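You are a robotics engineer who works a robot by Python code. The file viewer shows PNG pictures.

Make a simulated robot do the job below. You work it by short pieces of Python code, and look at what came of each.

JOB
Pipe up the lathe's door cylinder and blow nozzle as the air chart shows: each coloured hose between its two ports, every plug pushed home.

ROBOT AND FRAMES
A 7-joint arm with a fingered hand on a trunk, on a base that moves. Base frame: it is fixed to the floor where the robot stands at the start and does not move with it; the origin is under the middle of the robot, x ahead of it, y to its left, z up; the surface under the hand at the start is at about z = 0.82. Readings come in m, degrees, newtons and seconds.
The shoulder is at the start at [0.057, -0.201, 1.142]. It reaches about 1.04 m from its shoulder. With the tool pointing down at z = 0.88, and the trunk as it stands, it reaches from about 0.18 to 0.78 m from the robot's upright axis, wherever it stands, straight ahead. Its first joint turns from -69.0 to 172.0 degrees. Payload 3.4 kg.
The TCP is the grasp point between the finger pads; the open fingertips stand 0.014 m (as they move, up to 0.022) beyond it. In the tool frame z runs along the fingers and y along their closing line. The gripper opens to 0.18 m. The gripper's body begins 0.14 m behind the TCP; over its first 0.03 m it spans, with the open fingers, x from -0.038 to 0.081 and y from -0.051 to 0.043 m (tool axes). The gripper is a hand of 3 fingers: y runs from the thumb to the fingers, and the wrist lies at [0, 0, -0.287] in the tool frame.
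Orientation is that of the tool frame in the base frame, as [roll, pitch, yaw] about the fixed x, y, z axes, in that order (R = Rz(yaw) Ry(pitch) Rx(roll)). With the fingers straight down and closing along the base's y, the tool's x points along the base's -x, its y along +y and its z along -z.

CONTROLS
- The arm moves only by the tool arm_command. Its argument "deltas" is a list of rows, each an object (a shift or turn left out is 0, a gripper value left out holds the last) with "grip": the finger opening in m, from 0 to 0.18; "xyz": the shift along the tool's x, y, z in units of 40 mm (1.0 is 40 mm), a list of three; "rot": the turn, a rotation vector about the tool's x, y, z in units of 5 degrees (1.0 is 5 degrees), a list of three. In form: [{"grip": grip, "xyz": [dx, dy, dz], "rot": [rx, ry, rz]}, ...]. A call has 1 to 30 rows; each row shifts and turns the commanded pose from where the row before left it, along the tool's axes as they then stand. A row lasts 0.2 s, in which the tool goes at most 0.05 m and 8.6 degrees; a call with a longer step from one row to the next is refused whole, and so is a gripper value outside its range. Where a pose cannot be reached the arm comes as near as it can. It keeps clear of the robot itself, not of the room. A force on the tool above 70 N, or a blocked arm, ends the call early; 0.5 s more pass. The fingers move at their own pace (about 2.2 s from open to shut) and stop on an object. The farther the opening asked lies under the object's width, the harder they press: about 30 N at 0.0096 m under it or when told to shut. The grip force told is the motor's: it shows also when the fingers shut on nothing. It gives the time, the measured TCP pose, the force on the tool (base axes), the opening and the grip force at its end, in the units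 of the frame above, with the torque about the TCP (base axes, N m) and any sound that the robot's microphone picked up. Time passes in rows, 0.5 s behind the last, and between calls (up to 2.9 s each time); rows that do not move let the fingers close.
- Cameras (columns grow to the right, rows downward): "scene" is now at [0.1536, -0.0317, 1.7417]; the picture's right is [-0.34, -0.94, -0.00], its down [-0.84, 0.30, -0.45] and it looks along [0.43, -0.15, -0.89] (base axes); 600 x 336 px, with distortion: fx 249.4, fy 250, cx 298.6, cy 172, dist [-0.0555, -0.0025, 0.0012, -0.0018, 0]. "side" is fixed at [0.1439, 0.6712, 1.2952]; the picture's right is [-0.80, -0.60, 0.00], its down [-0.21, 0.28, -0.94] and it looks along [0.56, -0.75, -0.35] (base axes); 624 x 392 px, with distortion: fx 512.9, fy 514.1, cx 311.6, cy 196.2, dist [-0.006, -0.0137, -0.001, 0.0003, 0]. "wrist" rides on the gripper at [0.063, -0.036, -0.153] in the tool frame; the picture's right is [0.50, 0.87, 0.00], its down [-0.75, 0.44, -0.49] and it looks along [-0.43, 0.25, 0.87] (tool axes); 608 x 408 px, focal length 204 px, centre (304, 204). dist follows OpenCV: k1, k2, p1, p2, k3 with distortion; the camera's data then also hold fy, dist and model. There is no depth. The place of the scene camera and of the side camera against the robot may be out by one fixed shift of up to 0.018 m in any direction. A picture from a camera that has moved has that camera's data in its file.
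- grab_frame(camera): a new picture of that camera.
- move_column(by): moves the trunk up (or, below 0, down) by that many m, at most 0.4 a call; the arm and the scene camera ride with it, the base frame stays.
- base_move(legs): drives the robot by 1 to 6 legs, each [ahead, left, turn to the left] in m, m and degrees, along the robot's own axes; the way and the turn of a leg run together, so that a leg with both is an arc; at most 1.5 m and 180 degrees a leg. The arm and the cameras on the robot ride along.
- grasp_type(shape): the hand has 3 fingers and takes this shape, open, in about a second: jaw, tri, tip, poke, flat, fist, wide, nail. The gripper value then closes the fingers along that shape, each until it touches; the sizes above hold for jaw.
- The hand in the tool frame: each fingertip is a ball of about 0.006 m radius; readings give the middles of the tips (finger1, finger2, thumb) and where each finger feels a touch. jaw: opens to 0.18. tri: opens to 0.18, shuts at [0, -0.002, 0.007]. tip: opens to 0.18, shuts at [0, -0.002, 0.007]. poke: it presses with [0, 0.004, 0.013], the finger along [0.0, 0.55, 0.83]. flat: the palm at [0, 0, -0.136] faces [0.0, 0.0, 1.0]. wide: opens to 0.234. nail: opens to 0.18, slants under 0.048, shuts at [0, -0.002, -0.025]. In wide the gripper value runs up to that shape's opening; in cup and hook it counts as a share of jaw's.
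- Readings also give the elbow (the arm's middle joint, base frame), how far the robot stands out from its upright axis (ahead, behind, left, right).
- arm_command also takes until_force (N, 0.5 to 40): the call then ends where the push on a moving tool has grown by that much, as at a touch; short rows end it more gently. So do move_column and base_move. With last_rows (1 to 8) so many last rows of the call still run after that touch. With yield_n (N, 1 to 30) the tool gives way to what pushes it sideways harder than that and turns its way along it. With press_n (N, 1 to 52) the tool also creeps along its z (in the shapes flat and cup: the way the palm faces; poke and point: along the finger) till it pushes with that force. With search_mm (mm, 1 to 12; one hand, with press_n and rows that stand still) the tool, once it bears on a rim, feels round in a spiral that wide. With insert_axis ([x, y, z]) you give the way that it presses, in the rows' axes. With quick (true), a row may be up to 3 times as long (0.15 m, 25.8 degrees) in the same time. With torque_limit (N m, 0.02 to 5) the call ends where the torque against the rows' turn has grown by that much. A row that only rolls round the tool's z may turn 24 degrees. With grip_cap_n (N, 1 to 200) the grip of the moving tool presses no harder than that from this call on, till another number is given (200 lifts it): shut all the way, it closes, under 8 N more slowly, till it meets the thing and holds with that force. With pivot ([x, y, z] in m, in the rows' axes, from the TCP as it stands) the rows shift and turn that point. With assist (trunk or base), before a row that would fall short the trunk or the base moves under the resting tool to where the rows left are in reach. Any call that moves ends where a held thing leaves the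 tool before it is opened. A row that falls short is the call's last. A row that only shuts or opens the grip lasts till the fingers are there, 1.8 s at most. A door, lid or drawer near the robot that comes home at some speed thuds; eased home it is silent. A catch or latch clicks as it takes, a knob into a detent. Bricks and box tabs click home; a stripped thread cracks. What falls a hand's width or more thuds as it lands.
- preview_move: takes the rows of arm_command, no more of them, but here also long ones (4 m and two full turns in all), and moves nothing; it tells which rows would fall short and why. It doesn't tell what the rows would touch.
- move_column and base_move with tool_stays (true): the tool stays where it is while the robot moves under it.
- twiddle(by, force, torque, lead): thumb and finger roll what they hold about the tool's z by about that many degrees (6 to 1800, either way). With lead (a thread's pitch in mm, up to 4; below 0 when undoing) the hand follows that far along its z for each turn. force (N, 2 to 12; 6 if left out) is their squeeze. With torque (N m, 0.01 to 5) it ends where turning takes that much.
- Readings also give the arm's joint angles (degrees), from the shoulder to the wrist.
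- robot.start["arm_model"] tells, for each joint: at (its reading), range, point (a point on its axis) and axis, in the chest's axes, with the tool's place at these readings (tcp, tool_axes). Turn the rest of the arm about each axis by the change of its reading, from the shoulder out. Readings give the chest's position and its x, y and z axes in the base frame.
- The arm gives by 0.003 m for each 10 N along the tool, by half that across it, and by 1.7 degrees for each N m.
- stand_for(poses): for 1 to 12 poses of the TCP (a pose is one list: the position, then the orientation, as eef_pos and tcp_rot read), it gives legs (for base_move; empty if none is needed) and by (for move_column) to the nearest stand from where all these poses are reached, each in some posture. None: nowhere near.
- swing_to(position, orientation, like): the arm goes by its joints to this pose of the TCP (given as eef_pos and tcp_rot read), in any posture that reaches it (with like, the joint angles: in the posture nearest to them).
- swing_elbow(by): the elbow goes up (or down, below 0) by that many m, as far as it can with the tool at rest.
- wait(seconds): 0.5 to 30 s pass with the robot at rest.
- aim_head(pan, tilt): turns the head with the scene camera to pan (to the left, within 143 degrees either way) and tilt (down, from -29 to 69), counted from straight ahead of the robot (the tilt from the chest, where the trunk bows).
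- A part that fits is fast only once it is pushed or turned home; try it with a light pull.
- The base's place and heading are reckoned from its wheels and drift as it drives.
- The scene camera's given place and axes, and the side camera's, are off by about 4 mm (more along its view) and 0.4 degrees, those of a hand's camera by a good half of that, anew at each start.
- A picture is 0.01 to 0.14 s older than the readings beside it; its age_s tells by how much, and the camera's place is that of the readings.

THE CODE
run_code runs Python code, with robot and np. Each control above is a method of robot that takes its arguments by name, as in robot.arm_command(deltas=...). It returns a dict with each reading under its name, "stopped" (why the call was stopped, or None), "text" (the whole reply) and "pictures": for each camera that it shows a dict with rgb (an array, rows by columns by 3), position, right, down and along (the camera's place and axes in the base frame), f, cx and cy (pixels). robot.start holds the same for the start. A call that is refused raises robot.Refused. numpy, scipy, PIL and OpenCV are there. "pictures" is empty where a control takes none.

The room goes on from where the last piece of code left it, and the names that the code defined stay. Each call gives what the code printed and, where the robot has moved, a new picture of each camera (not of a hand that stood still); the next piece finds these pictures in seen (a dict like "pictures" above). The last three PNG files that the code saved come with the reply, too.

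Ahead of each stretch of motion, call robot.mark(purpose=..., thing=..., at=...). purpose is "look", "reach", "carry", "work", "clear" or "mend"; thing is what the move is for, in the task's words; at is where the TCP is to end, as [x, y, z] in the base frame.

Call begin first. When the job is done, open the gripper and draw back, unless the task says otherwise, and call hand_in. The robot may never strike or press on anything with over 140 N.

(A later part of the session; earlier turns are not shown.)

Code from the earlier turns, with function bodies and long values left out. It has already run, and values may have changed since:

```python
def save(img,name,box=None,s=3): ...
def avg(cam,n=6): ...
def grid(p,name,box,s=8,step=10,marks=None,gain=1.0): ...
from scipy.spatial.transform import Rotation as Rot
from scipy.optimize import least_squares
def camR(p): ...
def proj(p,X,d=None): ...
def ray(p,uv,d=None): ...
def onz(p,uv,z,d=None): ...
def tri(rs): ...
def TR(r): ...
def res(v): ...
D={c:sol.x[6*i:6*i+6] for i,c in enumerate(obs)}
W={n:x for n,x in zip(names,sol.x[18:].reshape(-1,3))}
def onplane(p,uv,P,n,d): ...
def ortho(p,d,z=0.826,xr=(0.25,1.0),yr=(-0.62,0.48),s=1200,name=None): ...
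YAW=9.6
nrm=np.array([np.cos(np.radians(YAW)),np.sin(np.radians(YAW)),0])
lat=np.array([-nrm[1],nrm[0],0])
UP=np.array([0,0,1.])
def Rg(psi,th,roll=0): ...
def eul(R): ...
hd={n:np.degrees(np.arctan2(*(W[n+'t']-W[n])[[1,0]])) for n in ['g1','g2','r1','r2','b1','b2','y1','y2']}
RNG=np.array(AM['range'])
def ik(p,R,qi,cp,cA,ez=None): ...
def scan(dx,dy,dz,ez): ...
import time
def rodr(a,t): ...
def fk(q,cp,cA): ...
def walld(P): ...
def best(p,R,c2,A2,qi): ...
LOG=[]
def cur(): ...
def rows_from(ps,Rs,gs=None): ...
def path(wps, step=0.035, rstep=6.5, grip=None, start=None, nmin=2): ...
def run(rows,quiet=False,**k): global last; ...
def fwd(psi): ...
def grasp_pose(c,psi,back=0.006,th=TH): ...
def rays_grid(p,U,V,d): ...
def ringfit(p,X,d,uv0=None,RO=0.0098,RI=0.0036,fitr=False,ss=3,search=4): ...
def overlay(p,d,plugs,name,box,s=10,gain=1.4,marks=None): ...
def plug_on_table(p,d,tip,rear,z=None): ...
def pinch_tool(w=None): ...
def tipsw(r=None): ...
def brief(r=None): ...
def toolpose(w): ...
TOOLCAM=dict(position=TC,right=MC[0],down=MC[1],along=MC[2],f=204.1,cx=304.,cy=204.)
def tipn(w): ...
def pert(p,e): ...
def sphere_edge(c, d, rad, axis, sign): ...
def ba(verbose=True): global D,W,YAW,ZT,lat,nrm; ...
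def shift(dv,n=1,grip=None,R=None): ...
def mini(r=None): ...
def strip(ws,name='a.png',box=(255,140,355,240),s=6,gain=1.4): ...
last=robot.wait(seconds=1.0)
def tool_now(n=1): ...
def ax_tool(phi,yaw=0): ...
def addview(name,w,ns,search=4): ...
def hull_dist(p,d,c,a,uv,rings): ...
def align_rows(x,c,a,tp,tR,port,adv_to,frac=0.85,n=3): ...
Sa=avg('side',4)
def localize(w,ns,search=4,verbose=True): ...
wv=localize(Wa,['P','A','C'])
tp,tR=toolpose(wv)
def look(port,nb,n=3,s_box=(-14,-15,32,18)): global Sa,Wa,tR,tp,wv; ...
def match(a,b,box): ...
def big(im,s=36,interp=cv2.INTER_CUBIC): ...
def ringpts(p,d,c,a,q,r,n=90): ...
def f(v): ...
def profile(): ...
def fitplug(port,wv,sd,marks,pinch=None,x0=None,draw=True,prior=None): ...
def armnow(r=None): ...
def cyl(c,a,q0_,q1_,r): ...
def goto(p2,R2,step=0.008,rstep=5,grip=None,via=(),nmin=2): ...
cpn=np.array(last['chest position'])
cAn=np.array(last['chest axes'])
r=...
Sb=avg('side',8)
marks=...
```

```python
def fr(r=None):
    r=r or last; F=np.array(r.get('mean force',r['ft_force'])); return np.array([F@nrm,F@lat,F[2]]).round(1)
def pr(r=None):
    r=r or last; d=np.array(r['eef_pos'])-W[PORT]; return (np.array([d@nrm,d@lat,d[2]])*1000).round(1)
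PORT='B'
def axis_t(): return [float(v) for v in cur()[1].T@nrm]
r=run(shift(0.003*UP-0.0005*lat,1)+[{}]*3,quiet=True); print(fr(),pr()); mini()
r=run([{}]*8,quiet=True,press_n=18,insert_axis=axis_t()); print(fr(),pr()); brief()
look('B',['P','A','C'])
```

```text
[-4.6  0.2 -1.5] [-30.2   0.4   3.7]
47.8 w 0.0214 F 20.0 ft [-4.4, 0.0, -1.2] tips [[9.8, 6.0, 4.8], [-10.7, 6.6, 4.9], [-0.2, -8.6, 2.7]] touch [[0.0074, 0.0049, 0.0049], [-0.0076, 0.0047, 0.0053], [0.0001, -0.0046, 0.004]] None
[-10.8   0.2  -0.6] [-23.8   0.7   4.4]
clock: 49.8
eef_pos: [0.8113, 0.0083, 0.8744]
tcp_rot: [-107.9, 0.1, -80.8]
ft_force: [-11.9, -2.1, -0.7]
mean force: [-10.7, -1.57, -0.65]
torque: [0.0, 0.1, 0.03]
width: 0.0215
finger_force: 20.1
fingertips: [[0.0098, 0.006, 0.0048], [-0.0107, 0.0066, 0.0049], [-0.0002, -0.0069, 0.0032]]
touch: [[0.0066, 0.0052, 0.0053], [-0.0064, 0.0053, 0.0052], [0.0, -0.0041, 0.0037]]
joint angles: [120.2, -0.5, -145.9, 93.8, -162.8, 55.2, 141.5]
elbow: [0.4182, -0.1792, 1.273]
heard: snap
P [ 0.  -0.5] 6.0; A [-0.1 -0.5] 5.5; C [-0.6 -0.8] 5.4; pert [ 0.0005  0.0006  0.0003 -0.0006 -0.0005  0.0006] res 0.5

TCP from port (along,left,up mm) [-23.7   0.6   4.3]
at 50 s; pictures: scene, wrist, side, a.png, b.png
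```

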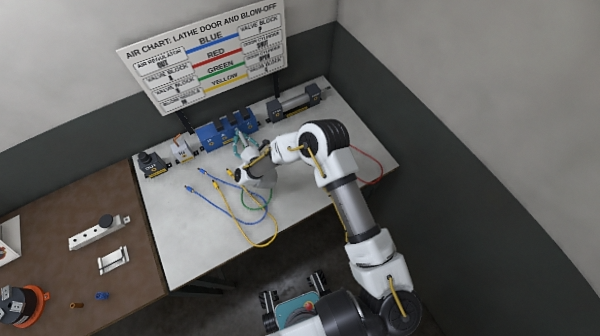

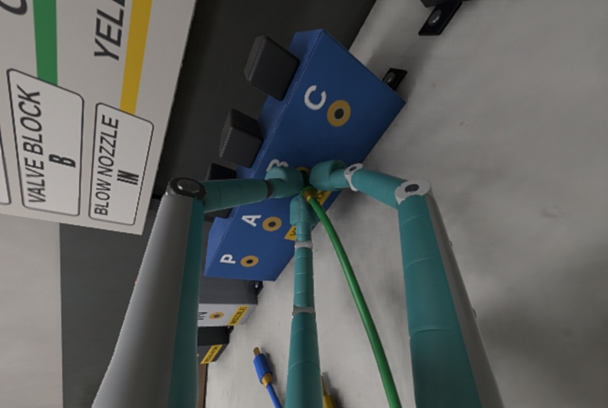

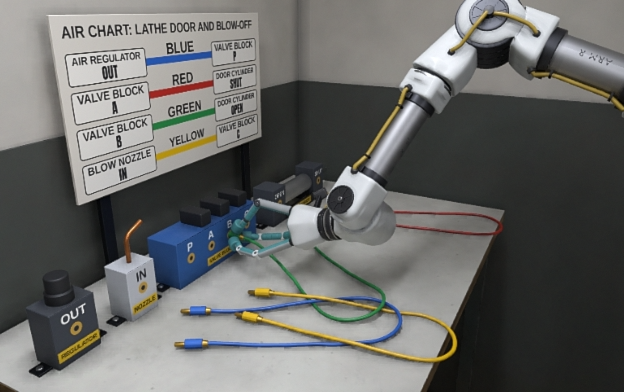

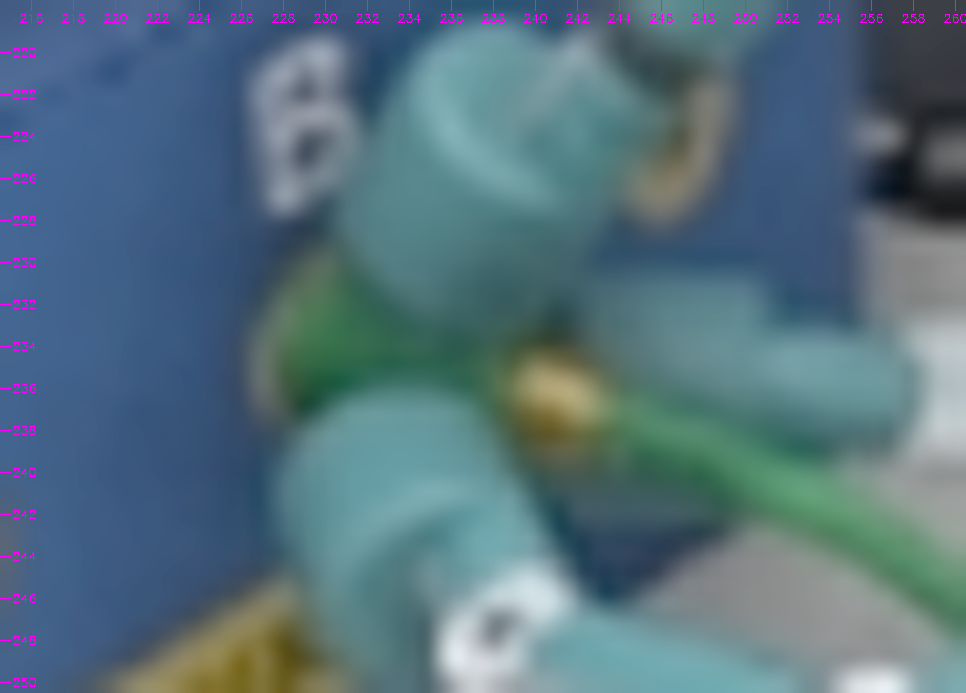

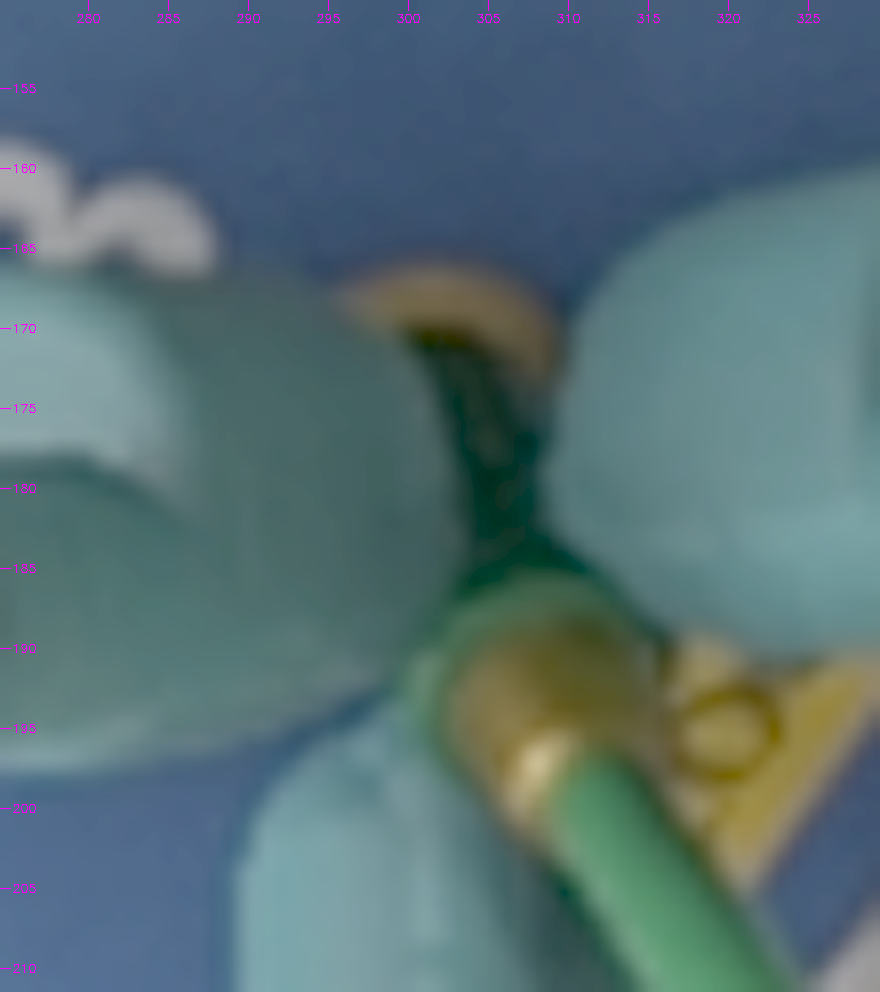

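```python
r=run(shift(-0.007*nrm,3)+[{}]*3,quiet=True); print(fr(),pr(),r.get('heard')); mini()
look('B',['P','A','C'])
```

```text
[-1.3 -0.2 -3. ] [-25.3   1.1   4.6] None
51.1 w 0.0213 F 20.3 ft [-1.1, 1.7, -2.9] tips [[9.8, 6.0, 4.8], [-9.9, 5.7, 4.2], [-0.2, -8.8, 3.5]] touch [[0.0073, 0.0045, 0.0042], [-0.007, 0.0048, 0.0051], [-0.0002, -0.0042, 0.0037]] None
P [-1.8  1.5] 5.9; A [-1.1  1.5] 5.2; C [0.  1.3] 5.5; pert [-0.0012 -0.0003 -0.0005 -0.0005  0.0007  0.0007] res 0.4

TCP from port (along,left,up mm) [-24.7   0.4   4.9]
at 51 s; pictures: scene, wrist, side, a.png, b.png
```

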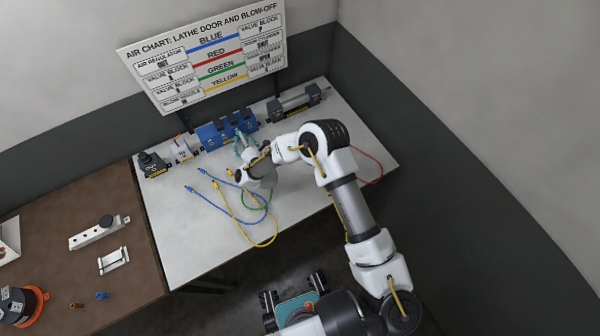

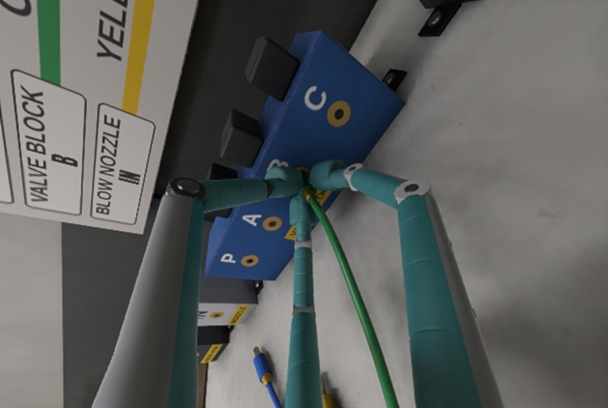

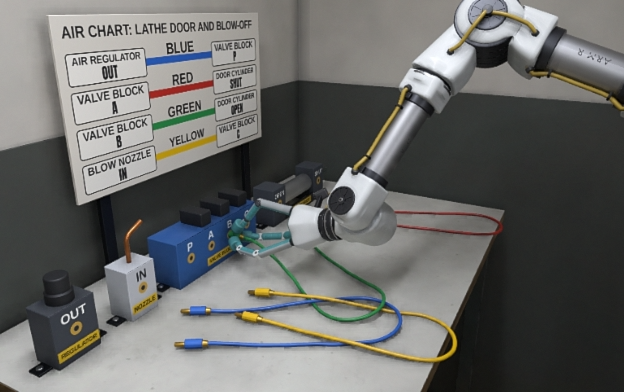

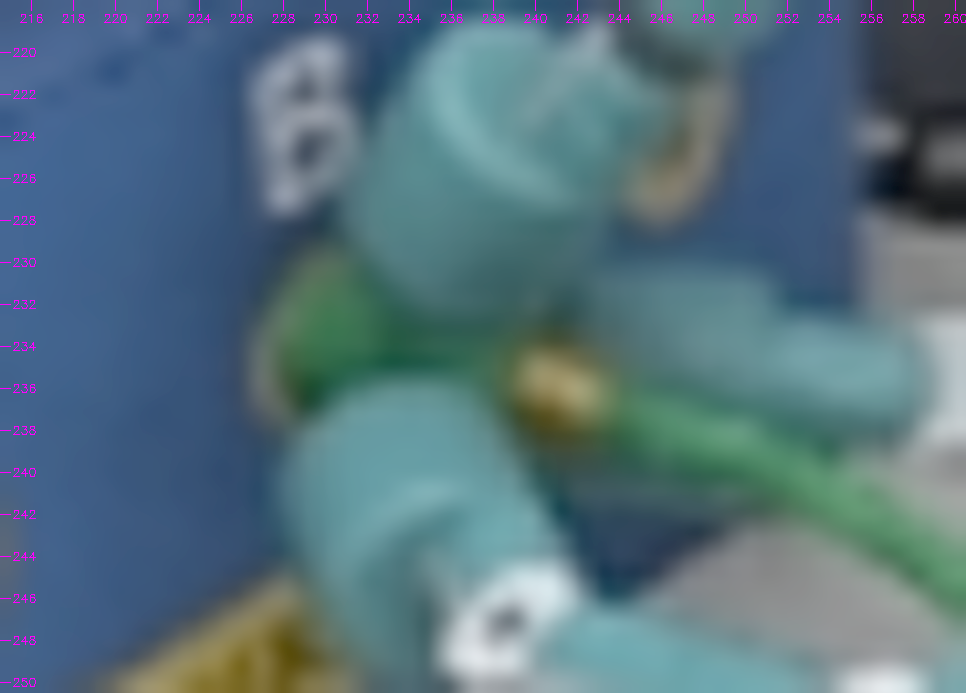

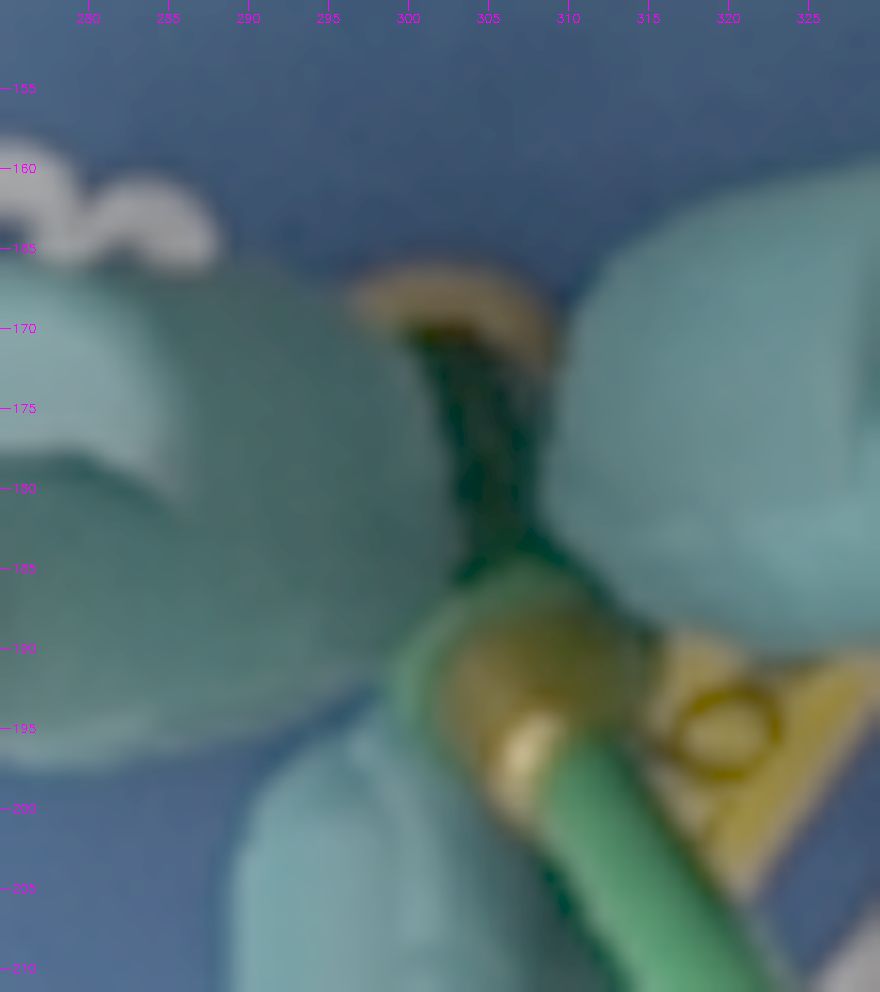

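```python
r=run(shift(-0.0048*nrm-0.002*UP,2)+[{}]*3,quiet=True); print(fr(),pr(),r.get('heard')); mini()
look('B',['P','A','C'])
```

```text
[ 6.2  0.9 -1.7] [-23.6  -0.2   3.9] None
52.2 w 0.0204 F 19.7 ft [6.1, 3.2, -1.2] tips [[9.8, 6.0, 4.8], [-9.9, 5.7, 4.2], [-0.2, -8.8, 3.5]] touch [[0.0072, 0.0054, 0.0047], [-0.0076, 0.0037, 0.0042], [0.0005, -0.0051, 0.0044]] None
P [0.  0.1] 5.9; A [0.2 0.1] 5.4; C [0.5 0.1] 5.7; pert [-0.0003 -0.0005  0.0001 -0.0001  0.0001  0.    ] res 0.2

TCP from port (along,left,up mm) [-25.6   0.1   4.5]
at 52 s; pictures: scene, wrist, side, a.png, b.png
```

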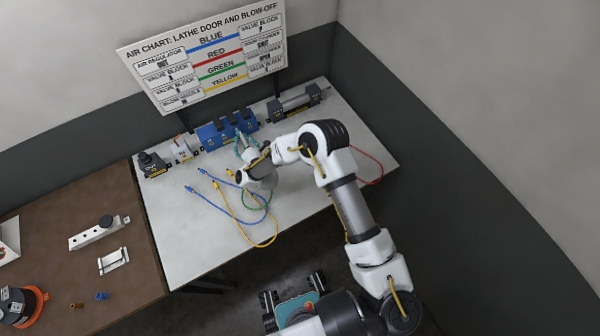

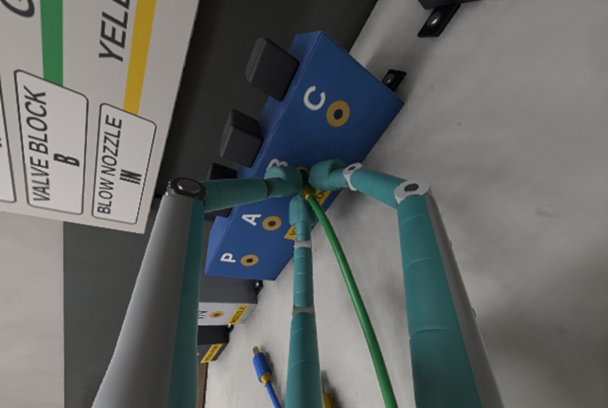

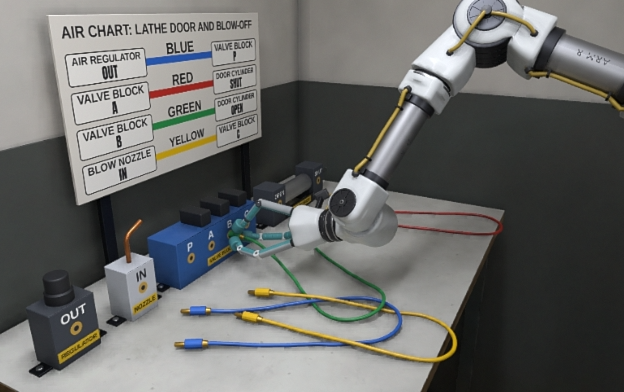

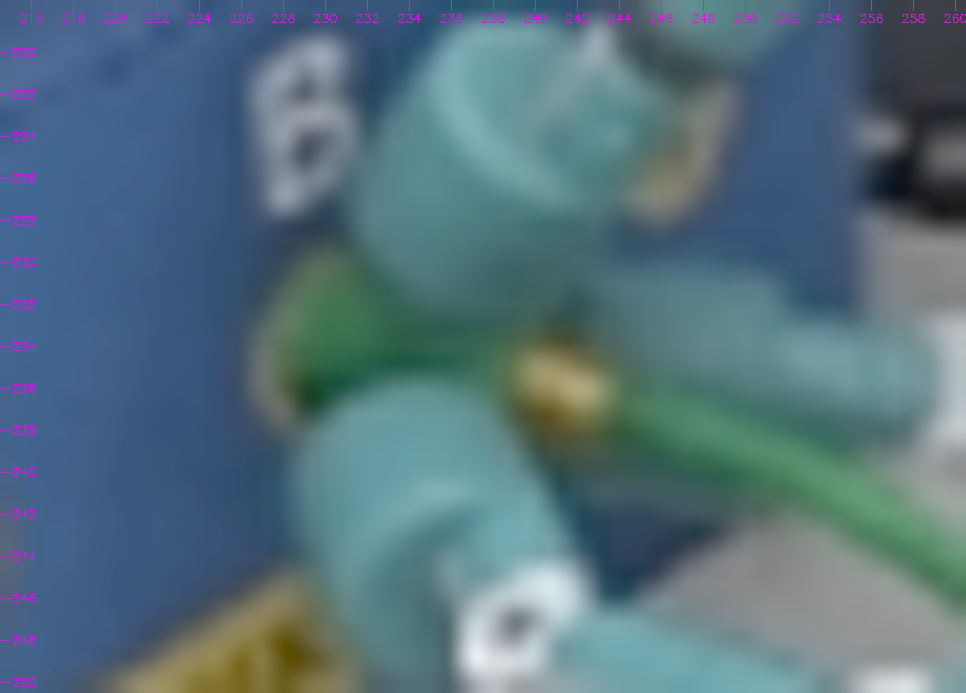

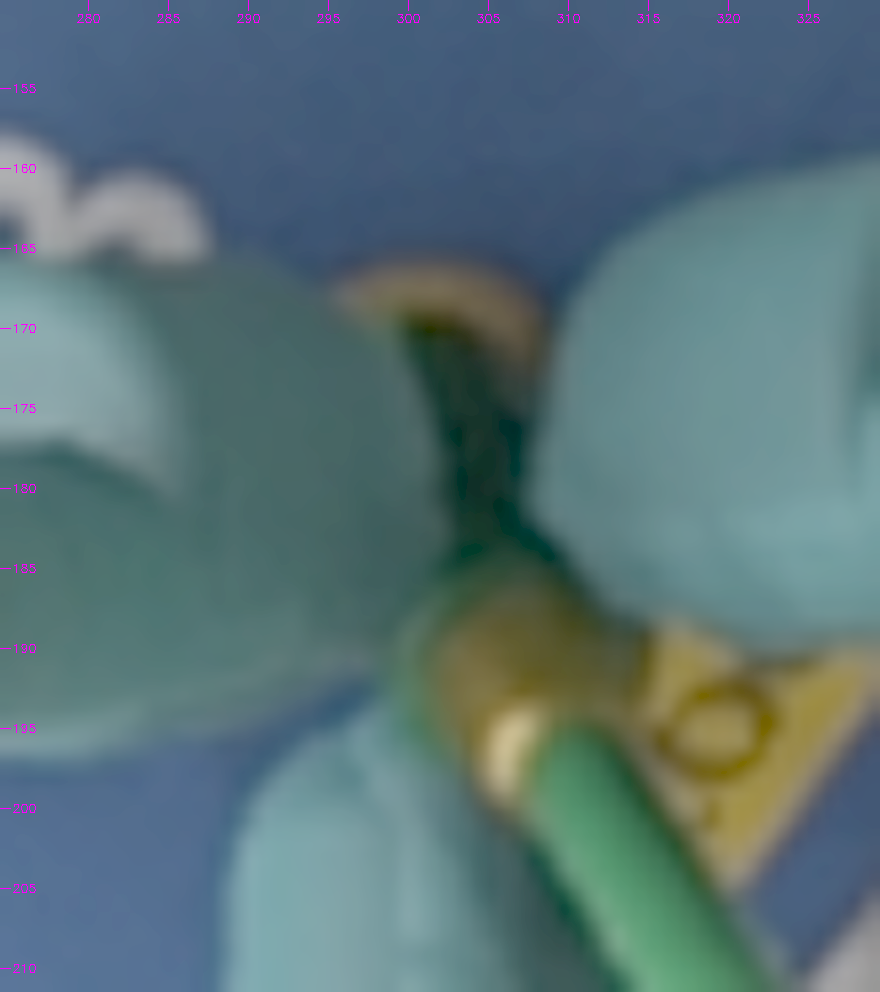

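```python
def best(p,R,c2,A2,qi):
    def f(q):
        a,B,pts,_=fk(q,c2,A2)
        m=np.minimum(q-RNG[:,0],RNG[:,1]-q)
        return np.r_[(a-p)*2000,Rot.from_matrix(B@R.T).as_rotvec()*600,np.maximum(22-m,0)*.1,max(22-abs(q[5]),0)*.1,max(0.99-pts[3,2],0)*30,max(0.14-walld(pts[3]),0)*40,(q-qi)*0.002]
    qi=np.array(qi,float); q1,_=ik(p,R,qi,c2,A2)
    s=least_squares(f,q1,max_nfev=200,method='lm')
    return s.x,np.sum(s.fun[:-7]**2)
TP={}
for n in ['g2','y1','b1','b2','y2','r1','r2']: TP[n]=(W[n]+[0,0,0.008],Rg(hd[n],58))
for n in ['OPEN','C','P','OUT','IN','A','SHUT']: TP[n]=(W[n]-nrm*0.03,Rg(YAW,73))
t0=time.time()
for dx,dy,h,dz,br in [(0,0,0,0.15,0),(0,0.08,10,0.15,0),(0,0.08,10,0.25,0),(0,0,0,0,1),(0,0.08,10,0,1),(0,0.08,10,0.1,1)]:
    Z=rodr(UP,np.radians(h)); c2=Z@cpn+[dx,dy,dz]; A2=cAn@Z.T; out=[]
    for n,(p_,R_) in TP.items():
        qi=[90,20,-110,85,-130,55,100] if br==0 else [78,30,-95,95,0,-60,-80]
        q,cst=best(p_,R_,c2,A2,qi); out.append('%s %.1f(%d,%d)'%(n,cst,q[4],q[5]))
    print(dx,dy,h,dz,br,' '.join(out),round(time.time()-t0))
```

```text
0 0 0 0.15 0 g2 0.0(-142,74) y1 4.5(-161,63) b1 0.0(-142,28) b2 5.2(-164,40) y2 4.2(-160,65) r1 1.5(-108,-13) r2 0.5(-142,-17) OPEN 0.7(-145,17) C 21.4(-185,57) P 10.1(-170,61) OUT 83.0(-218,45) IN 9.9(-164,59) A 12.6(-173,61) SHUT 0.0(-103,-21) 4
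0 0.08 10 0.15 0 g2 0.5(-148,74) y1 9.5(-171,67) b1 0.0(-142,25) b2 3.4(-160,41) y2 8.3(-168,71) r1 0.3(-139,-16) r2 0.7(-147,-28) OPEN 1.4(-142,10) C 3.9(-146,24) P 14.9(-176,68) OUT 6.7(-160,66) IN 8.0(-166,69) A 19.6(-182,67) SHUT 0.0(-137,-21) 9
0 0.08 10 0.25 0 g2 1.1(-150,68) y1 14.6(-177,65) b1 0.9(-142,12) b2 0.4(-148,32) y2 13.4(-174,68) r1 0.0(-142,-22) r2 0.0(-142,-38) OPEN 0.0(-94,-21) C 37.0(-198,61) P 19.2(-179,66) OUT 12.9(-166,55) IN 12.6(-171,64) A 24.1(-184,65) SHUT 47.3(-204,-33) 13
0 0 0 0 1 g2 0.0(28,-93) y1 0.0(5,-78) b1 0.0(13,-33) b2 0.0(10,-49) y2 0.0(4,-80) r1 2.3(47,-29) r2 0.5(-83,37) OPEN 0.0(-18,-35) C 0.0(-14,-52) P 0.0(-9,-66) OUT 5.0(-2,-66) IN 0.0(-7,-70) A 0.0(-11,-63) SHUT 1.1(12,-13) 19
0 0.08 10 0 1 g2 0.0(19,-93) y1 0.0(0,-76) b1 0.0(7,-32) b2 0.0(4,-49) y2 0.1(-1,-80) r1 3.1(3,4) r2 0.0(-16,21) OPEN 0.0(-29,-27) C 0.0(-19,-47) P 0.0(-13,-67) OUT 0.0(-5,-78) IN 0.0(-9,-75) A 0.0(-15,-61) SHUT 0.8(-58,15) 24
0 0.08 10 0.1 1 g2 0.0(6,-88) y1 0.0(-9,-69) b1 0.0(-7,-26) b2 0.0(-8,-43) y2 0.0(-10,-73) r1 0.0(-58,21) r2 0.0(-12,21) OPEN 0.0(-51,-27) C 0.0(-33,-44) P 0.0(-23,-62) OUT 0.0(-12,-71) IN 0.0(-18,-69) A 0.0(-25,-57) SHUT 0.0(-108,-26) 29
at 52 s; pictures: none, as the robot has not moved
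```

```python
TH=57
def grasp_pose(c,psi,back=0.007,th=None):
    R=Rg(psi,th or TH); return np.array(c)-back*fwd(psi)-R@np.array([0,0.006,0.007]),R
cg=np.array([0.7603,-0.1472,ZT+0.007]); psi=-32.5
overlay(Sa,D['side'],[(cg,fwd(psi))],'c.png',(285,215,330,255),s=12)
pg,Rgr=grasp_pose(cg,psi)
hov=pg-0.04*fwd(psi)+0.036*UP
p,R=tp-0.004*nrm,tR
robot.mark(purpose='clear',thing='green hose, plug in valve block B',at=[0.78,0.0,0.915])
w1_=p-0.012*nrm+0.016*UP; w2_=p-0.035*nrm+0.045*UP-0.01*lat
rows=[{'grip':0.036}]+path([(w1_,Rg(YAW,71)),(w2_,Rg(YAW-4,66)),(hov+np.array([0.012,0.035,0.03]),Rg(-20,60)),(hov,Rgr)],step=0.028,rstep=6,start=(p,R))
print(len(rows),robot.preview_move(deltas=rows)['text'])
k=4
r=run(rows[:k]+rows[k:],quiet=True,grip_cap_n=3); brief()
robot.mark(purpose='reach',thing='green hose, plug for door cylinder OPEN',at=[float(v) for v in pg])
Wa=avg('wrist',3); wv=localize(Wa,['OPEN','C']); tp,tR=toolpose(wv); print(tp-hov)
overlay(wv,D['wrist'],[(cg,fwd(psi))],'a.png',(270,130,360,220),s=12,gain=1.4)
```

```text
11 every row is in reach
fingertips at the last pose, as now bent (base frame): [[0.715, -0.13, 0.866], [0.726, -0.113, 0.867], [0.725, -0.124, 0.879]]
clock: 56.6
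eef_pos: [0.7181, -0.1219, 0.8733]
tcp_rot: [-122.9, 0.0, -122.1]
ft_force: [-0.5, -0.8, -0.6]
torque: [-0.02, 0.0, 0.0]
width: 0.0354
finger_force: 0.0
fingertips: [[0.021, 0.0123, 0.0073], [-0.0207, 0.012, 0.0073], [-0.0004, -0.0242, 0.0069]]
joint angles: [116.6, 12.4, -125.8, 94.5, -126.3, 83.0, 122.8]
elbow: [0.4193, -0.2581, 1.2541]
OPEN [ 0.1 -0.2] 2.8; C [-0.3 -0.3] 3.7; pert [-0.0004  0.0001  0.0004  0.0003 -0.0002 -0.0001] res 0.4
[-0.0006 -0.0012 -0.0006]
at 57 s; pictures: scene, wrist, side, c.png, a.png
```

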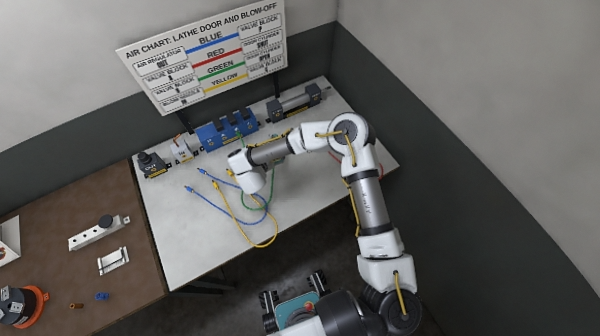

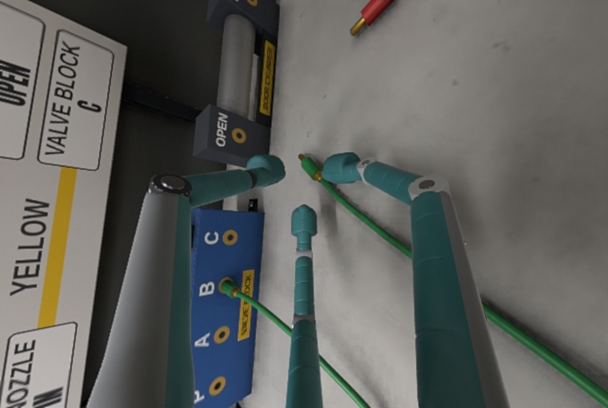

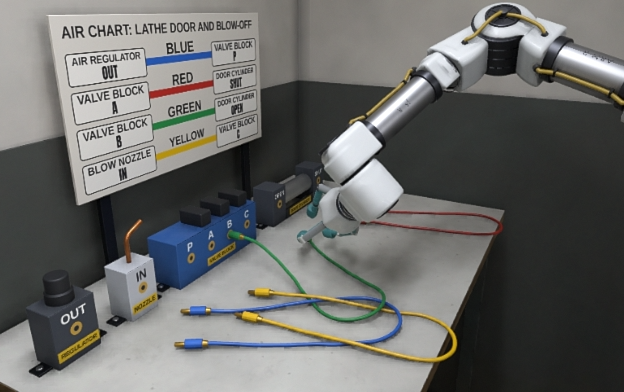

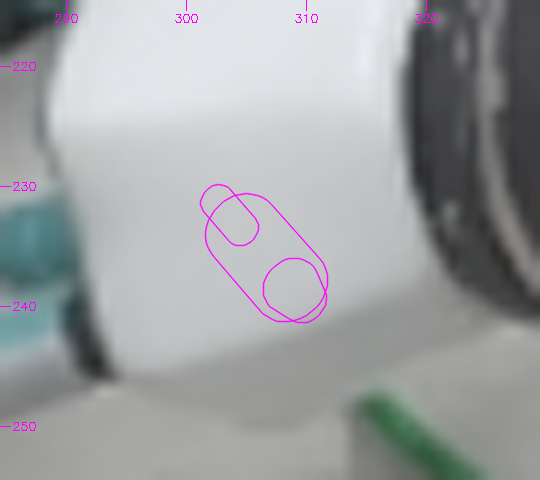

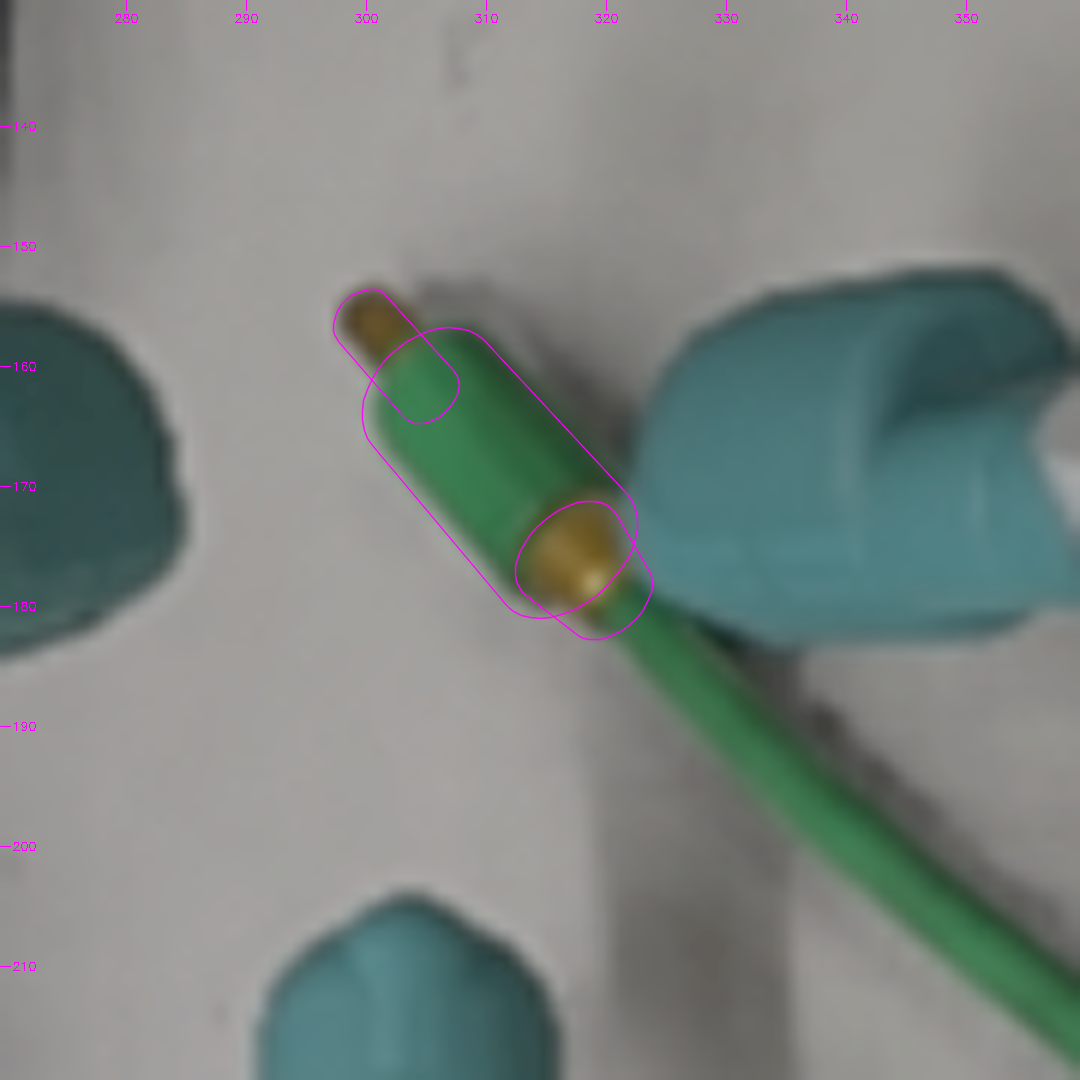

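```python
def down_on(cg,psi,zt=None,back=0.007):
    global pg,Rgr
    pg,Rgr=grasp_pose(cg,psi,back=back); pg[2]=zt if zt is not None else ZT+0.0122
    pre=pg+0.014*UP-0.004*fwd(psi)
    rows=path([(pre,Rgr),(pg+0.005*UP,Rgr),(pg,Rgr)],step=0.012,start=(tp,tR))
    rows[0]['grip']=0.029; rows[-2]['grip']=0.0235
    r=run(rows+[{},{}],quiet=True,grip_cap_n=3); mini(); print('mean',r.get('mean force'))
print(ZT)
cg=cg+0.0003*fwd(psi)-0.0006*np.cross(UP,fwd(psi))
down_on(cg,psi)
Wa=avg('wrist',2); wv=localize(Wa,['OPEN','C']); tp,tR=toolpose(wv); print(tp-pg)
overlay(wv,D['wrist'],[(cg,fwd(psi))],'a.png',(270,145,350,225),s=10,gain=1.4,marks=proj(TOOLCAM,last['fingertips'],D['wrist']))
```

```text
0.8223211807661036
58.9 w 0.0227 F 0.0 ft [-1.8, -0.3, 6.1] tips [[15.1, 6.8, 7.0], [-15.4, 7.5, 6.6], [-0.2, -18.0, 8.5]] touch [[0.0219, 0.0146, 0.0079], [-0.0216, 0.0155, 0.0067], None] None
mean [-0.85, -0.16, 4.94]
OPEN [-0.5  1.4] 3.7; C [0.5 1.3] 5.7; pert [ 0.0013  0.0001 -0.0016  0.      0.0008  0.0001] res 0.8
[0.0009 0.0006 0.0023]
at 59 s; pictures: scene, wrist, side, a.png
```

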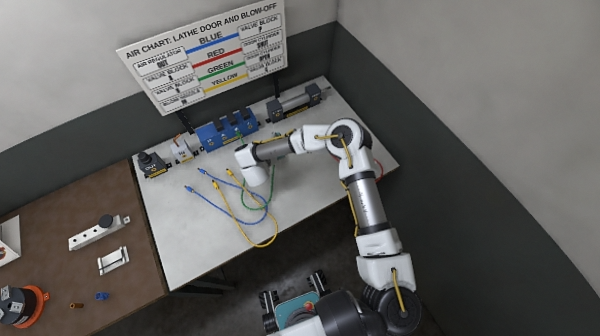

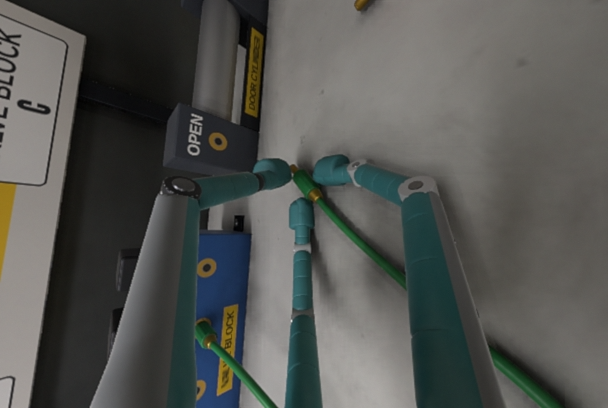

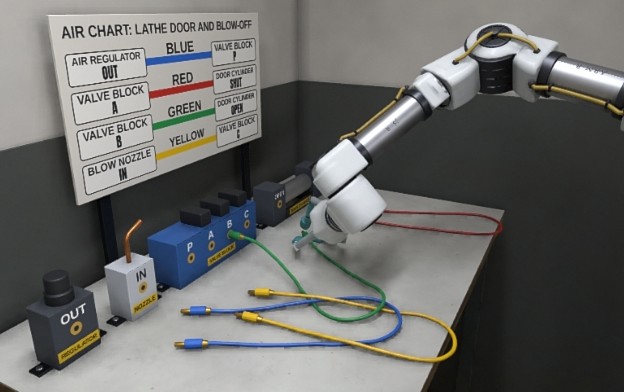

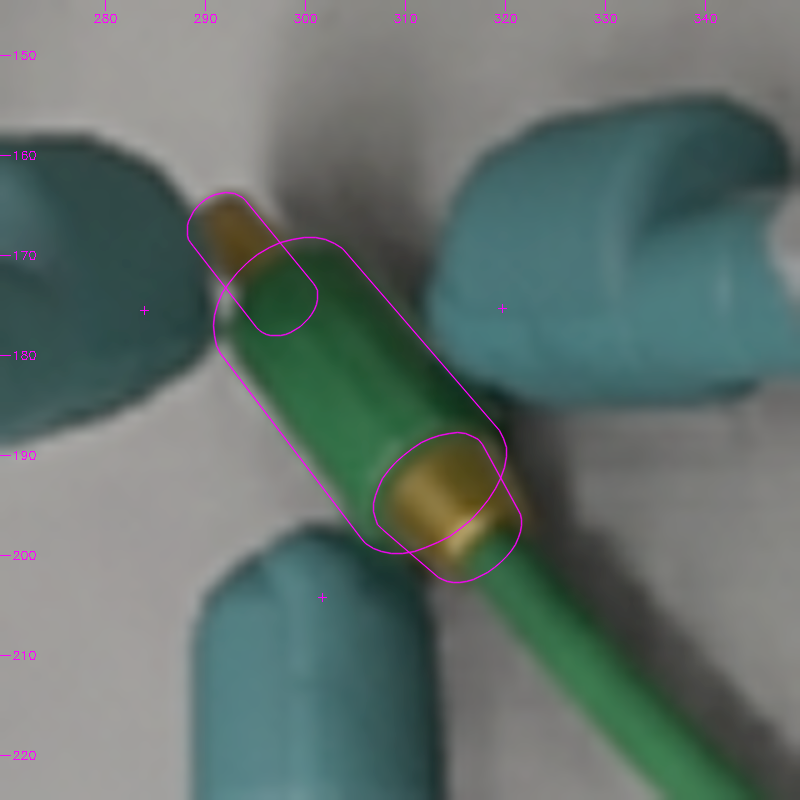

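```python
def ang(r=None):
    r=r or last; T=np.array(r['fingertips']); R=TR(r)[1]; o=[]
    for k in (0,1):
        t=(r.get('touch') or [None]*3)[k]
        if t is not None:
            d=np.array(t)-T[k]; o.append(round(float(np.degrees(np.arctan2((R@d)[2],abs(d[0])))),0))
    return o
rows=shift(-0.001*UP,1,grip=0.015)+[{'grip':0.004},{}]
r=run(rows,quiet=True,grip_cap_n=3); mini(); print(ang(),r.get('mean force'))
Wa=avg('wrist',1)
if r['finger_force']>2 and all(t is not None for t in r['touch']):
    r=run([{},{},{}],quiet=True,grip_cap_n=6); mini(); print(ang(),r.get('mean force'))
Wb=avg('wrist',1); strip([Wa,Wb],s=8)
```

```text
60.0 w 0.0171 F 2.5 ft [-1.1, 0.2, 2.9] tips [[12.5, 4.3, 5.8], [-13.1, 4.3, 6.0], [-0.3, -10.7, 5.2]] touch [[0.0119, 0.0081, 0.0071], [-0.0121, 0.0081, 0.0072], [-0.0007, -0.0055, 0.0086]] None
[-81.0, -75.0] [-0.4, 0.61, 2.74]
60.7 w 0.0163 F 6.2 ft [0.4, 0.4, 2.7] tips [[10.4, 4.4, 6.5], [-11.6, 3.9, 6.1], [-0.7, -10.1, 6.2]] touch [[0.0081, 0.0042, 0.0061], [-0.0085, 0.0039, 0.0059], [0.0001, -0.0065, 0.0079]] None
[10.0, 2.0] [-0.16, 0.77, 2.61]
at 61 s; pictures: scene, wrist, side, a.png
```

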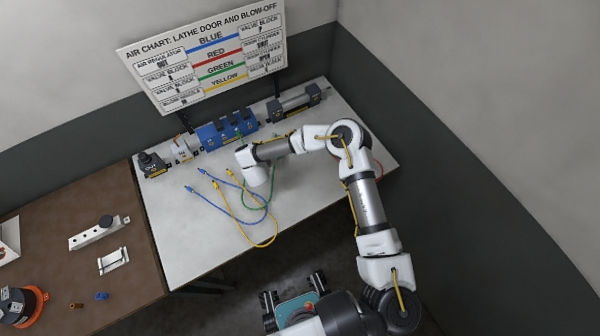

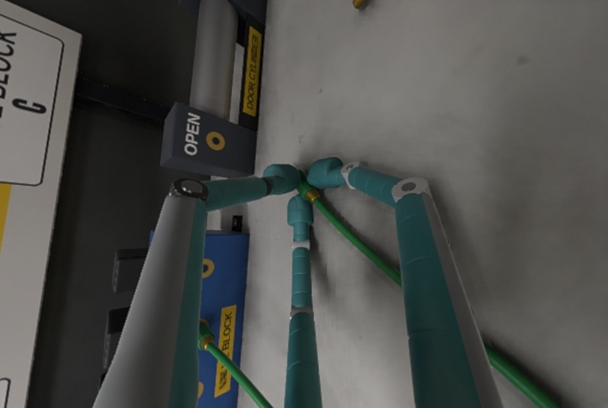

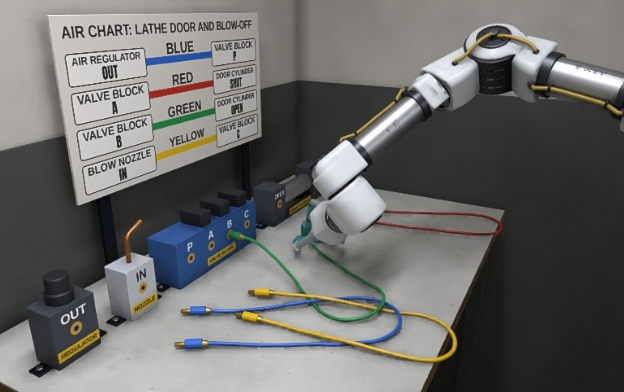

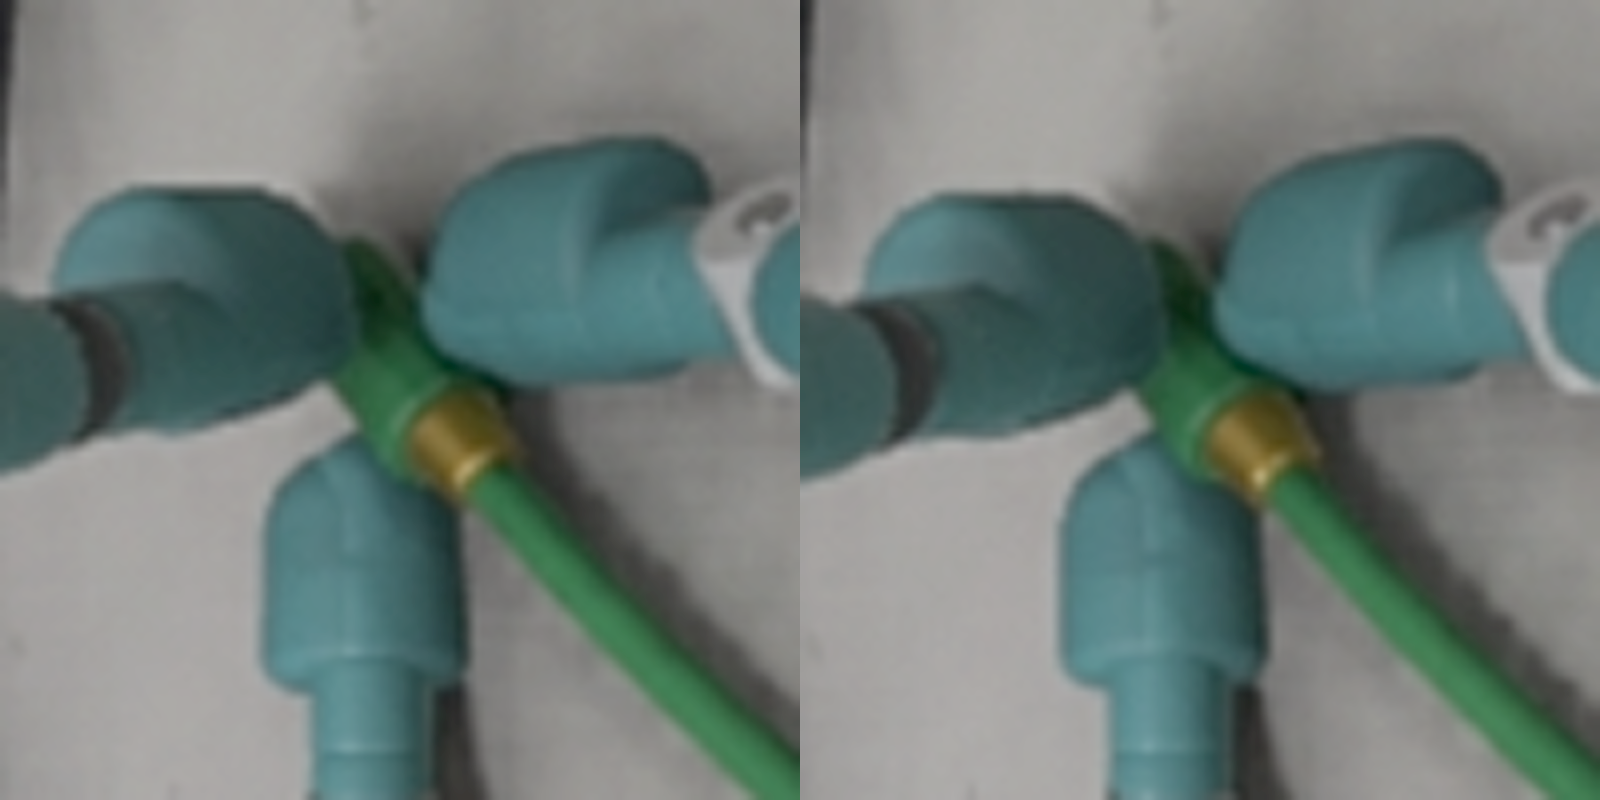

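```python
r=run([{},{}],quiet=True,grip_cap_n=10); mini(); print(ang(),r.get('mean force'))
Wa=avg('wrist',1)
if r['finger_force']>7:
    robot.mark(purpose='carry',thing='green hose, plug for door cylinder OPEN',at=[0.82,-0.19,0.876])
    r=run(shift(0.014*UP,3)+[{}],quiet=True); mini(); print(ang())
Wb=avg('wrist',1); strip([Wa,Wb],s=8)
```

```text
61.2 w 0.0162 F 10.0 ft [1.3, 0.3, 2.3] tips [[11.3, 2.6, 5.7], [-11.6, 3.9, 6.1], [0.3, -9.4, 5.6]] touch [[0.0069, 0.0035, 0.006], [-0.0085, 0.0038, 0.0061], [-0.0001, -0.0055, 0.0066]] None
[-12.0, 1.0] [0.14, 0.16, 3.12]
62.6 w 0.0155 F 10.2 ft [-0.2, 0.4, -0.1] tips [[11.1, 4.7, 6.1], [-11.6, 3.9, 6.1], [-0.2, -8.4, 5.2]] touch [[0.0071, 0.0044, 0.006], [-0.0076, 0.0041, 0.0062], [0.0003, -0.0041, 0.0064]] None
[4.0, -3.0]
at 63 s; pictures: scene, wrist, side, a.png
```

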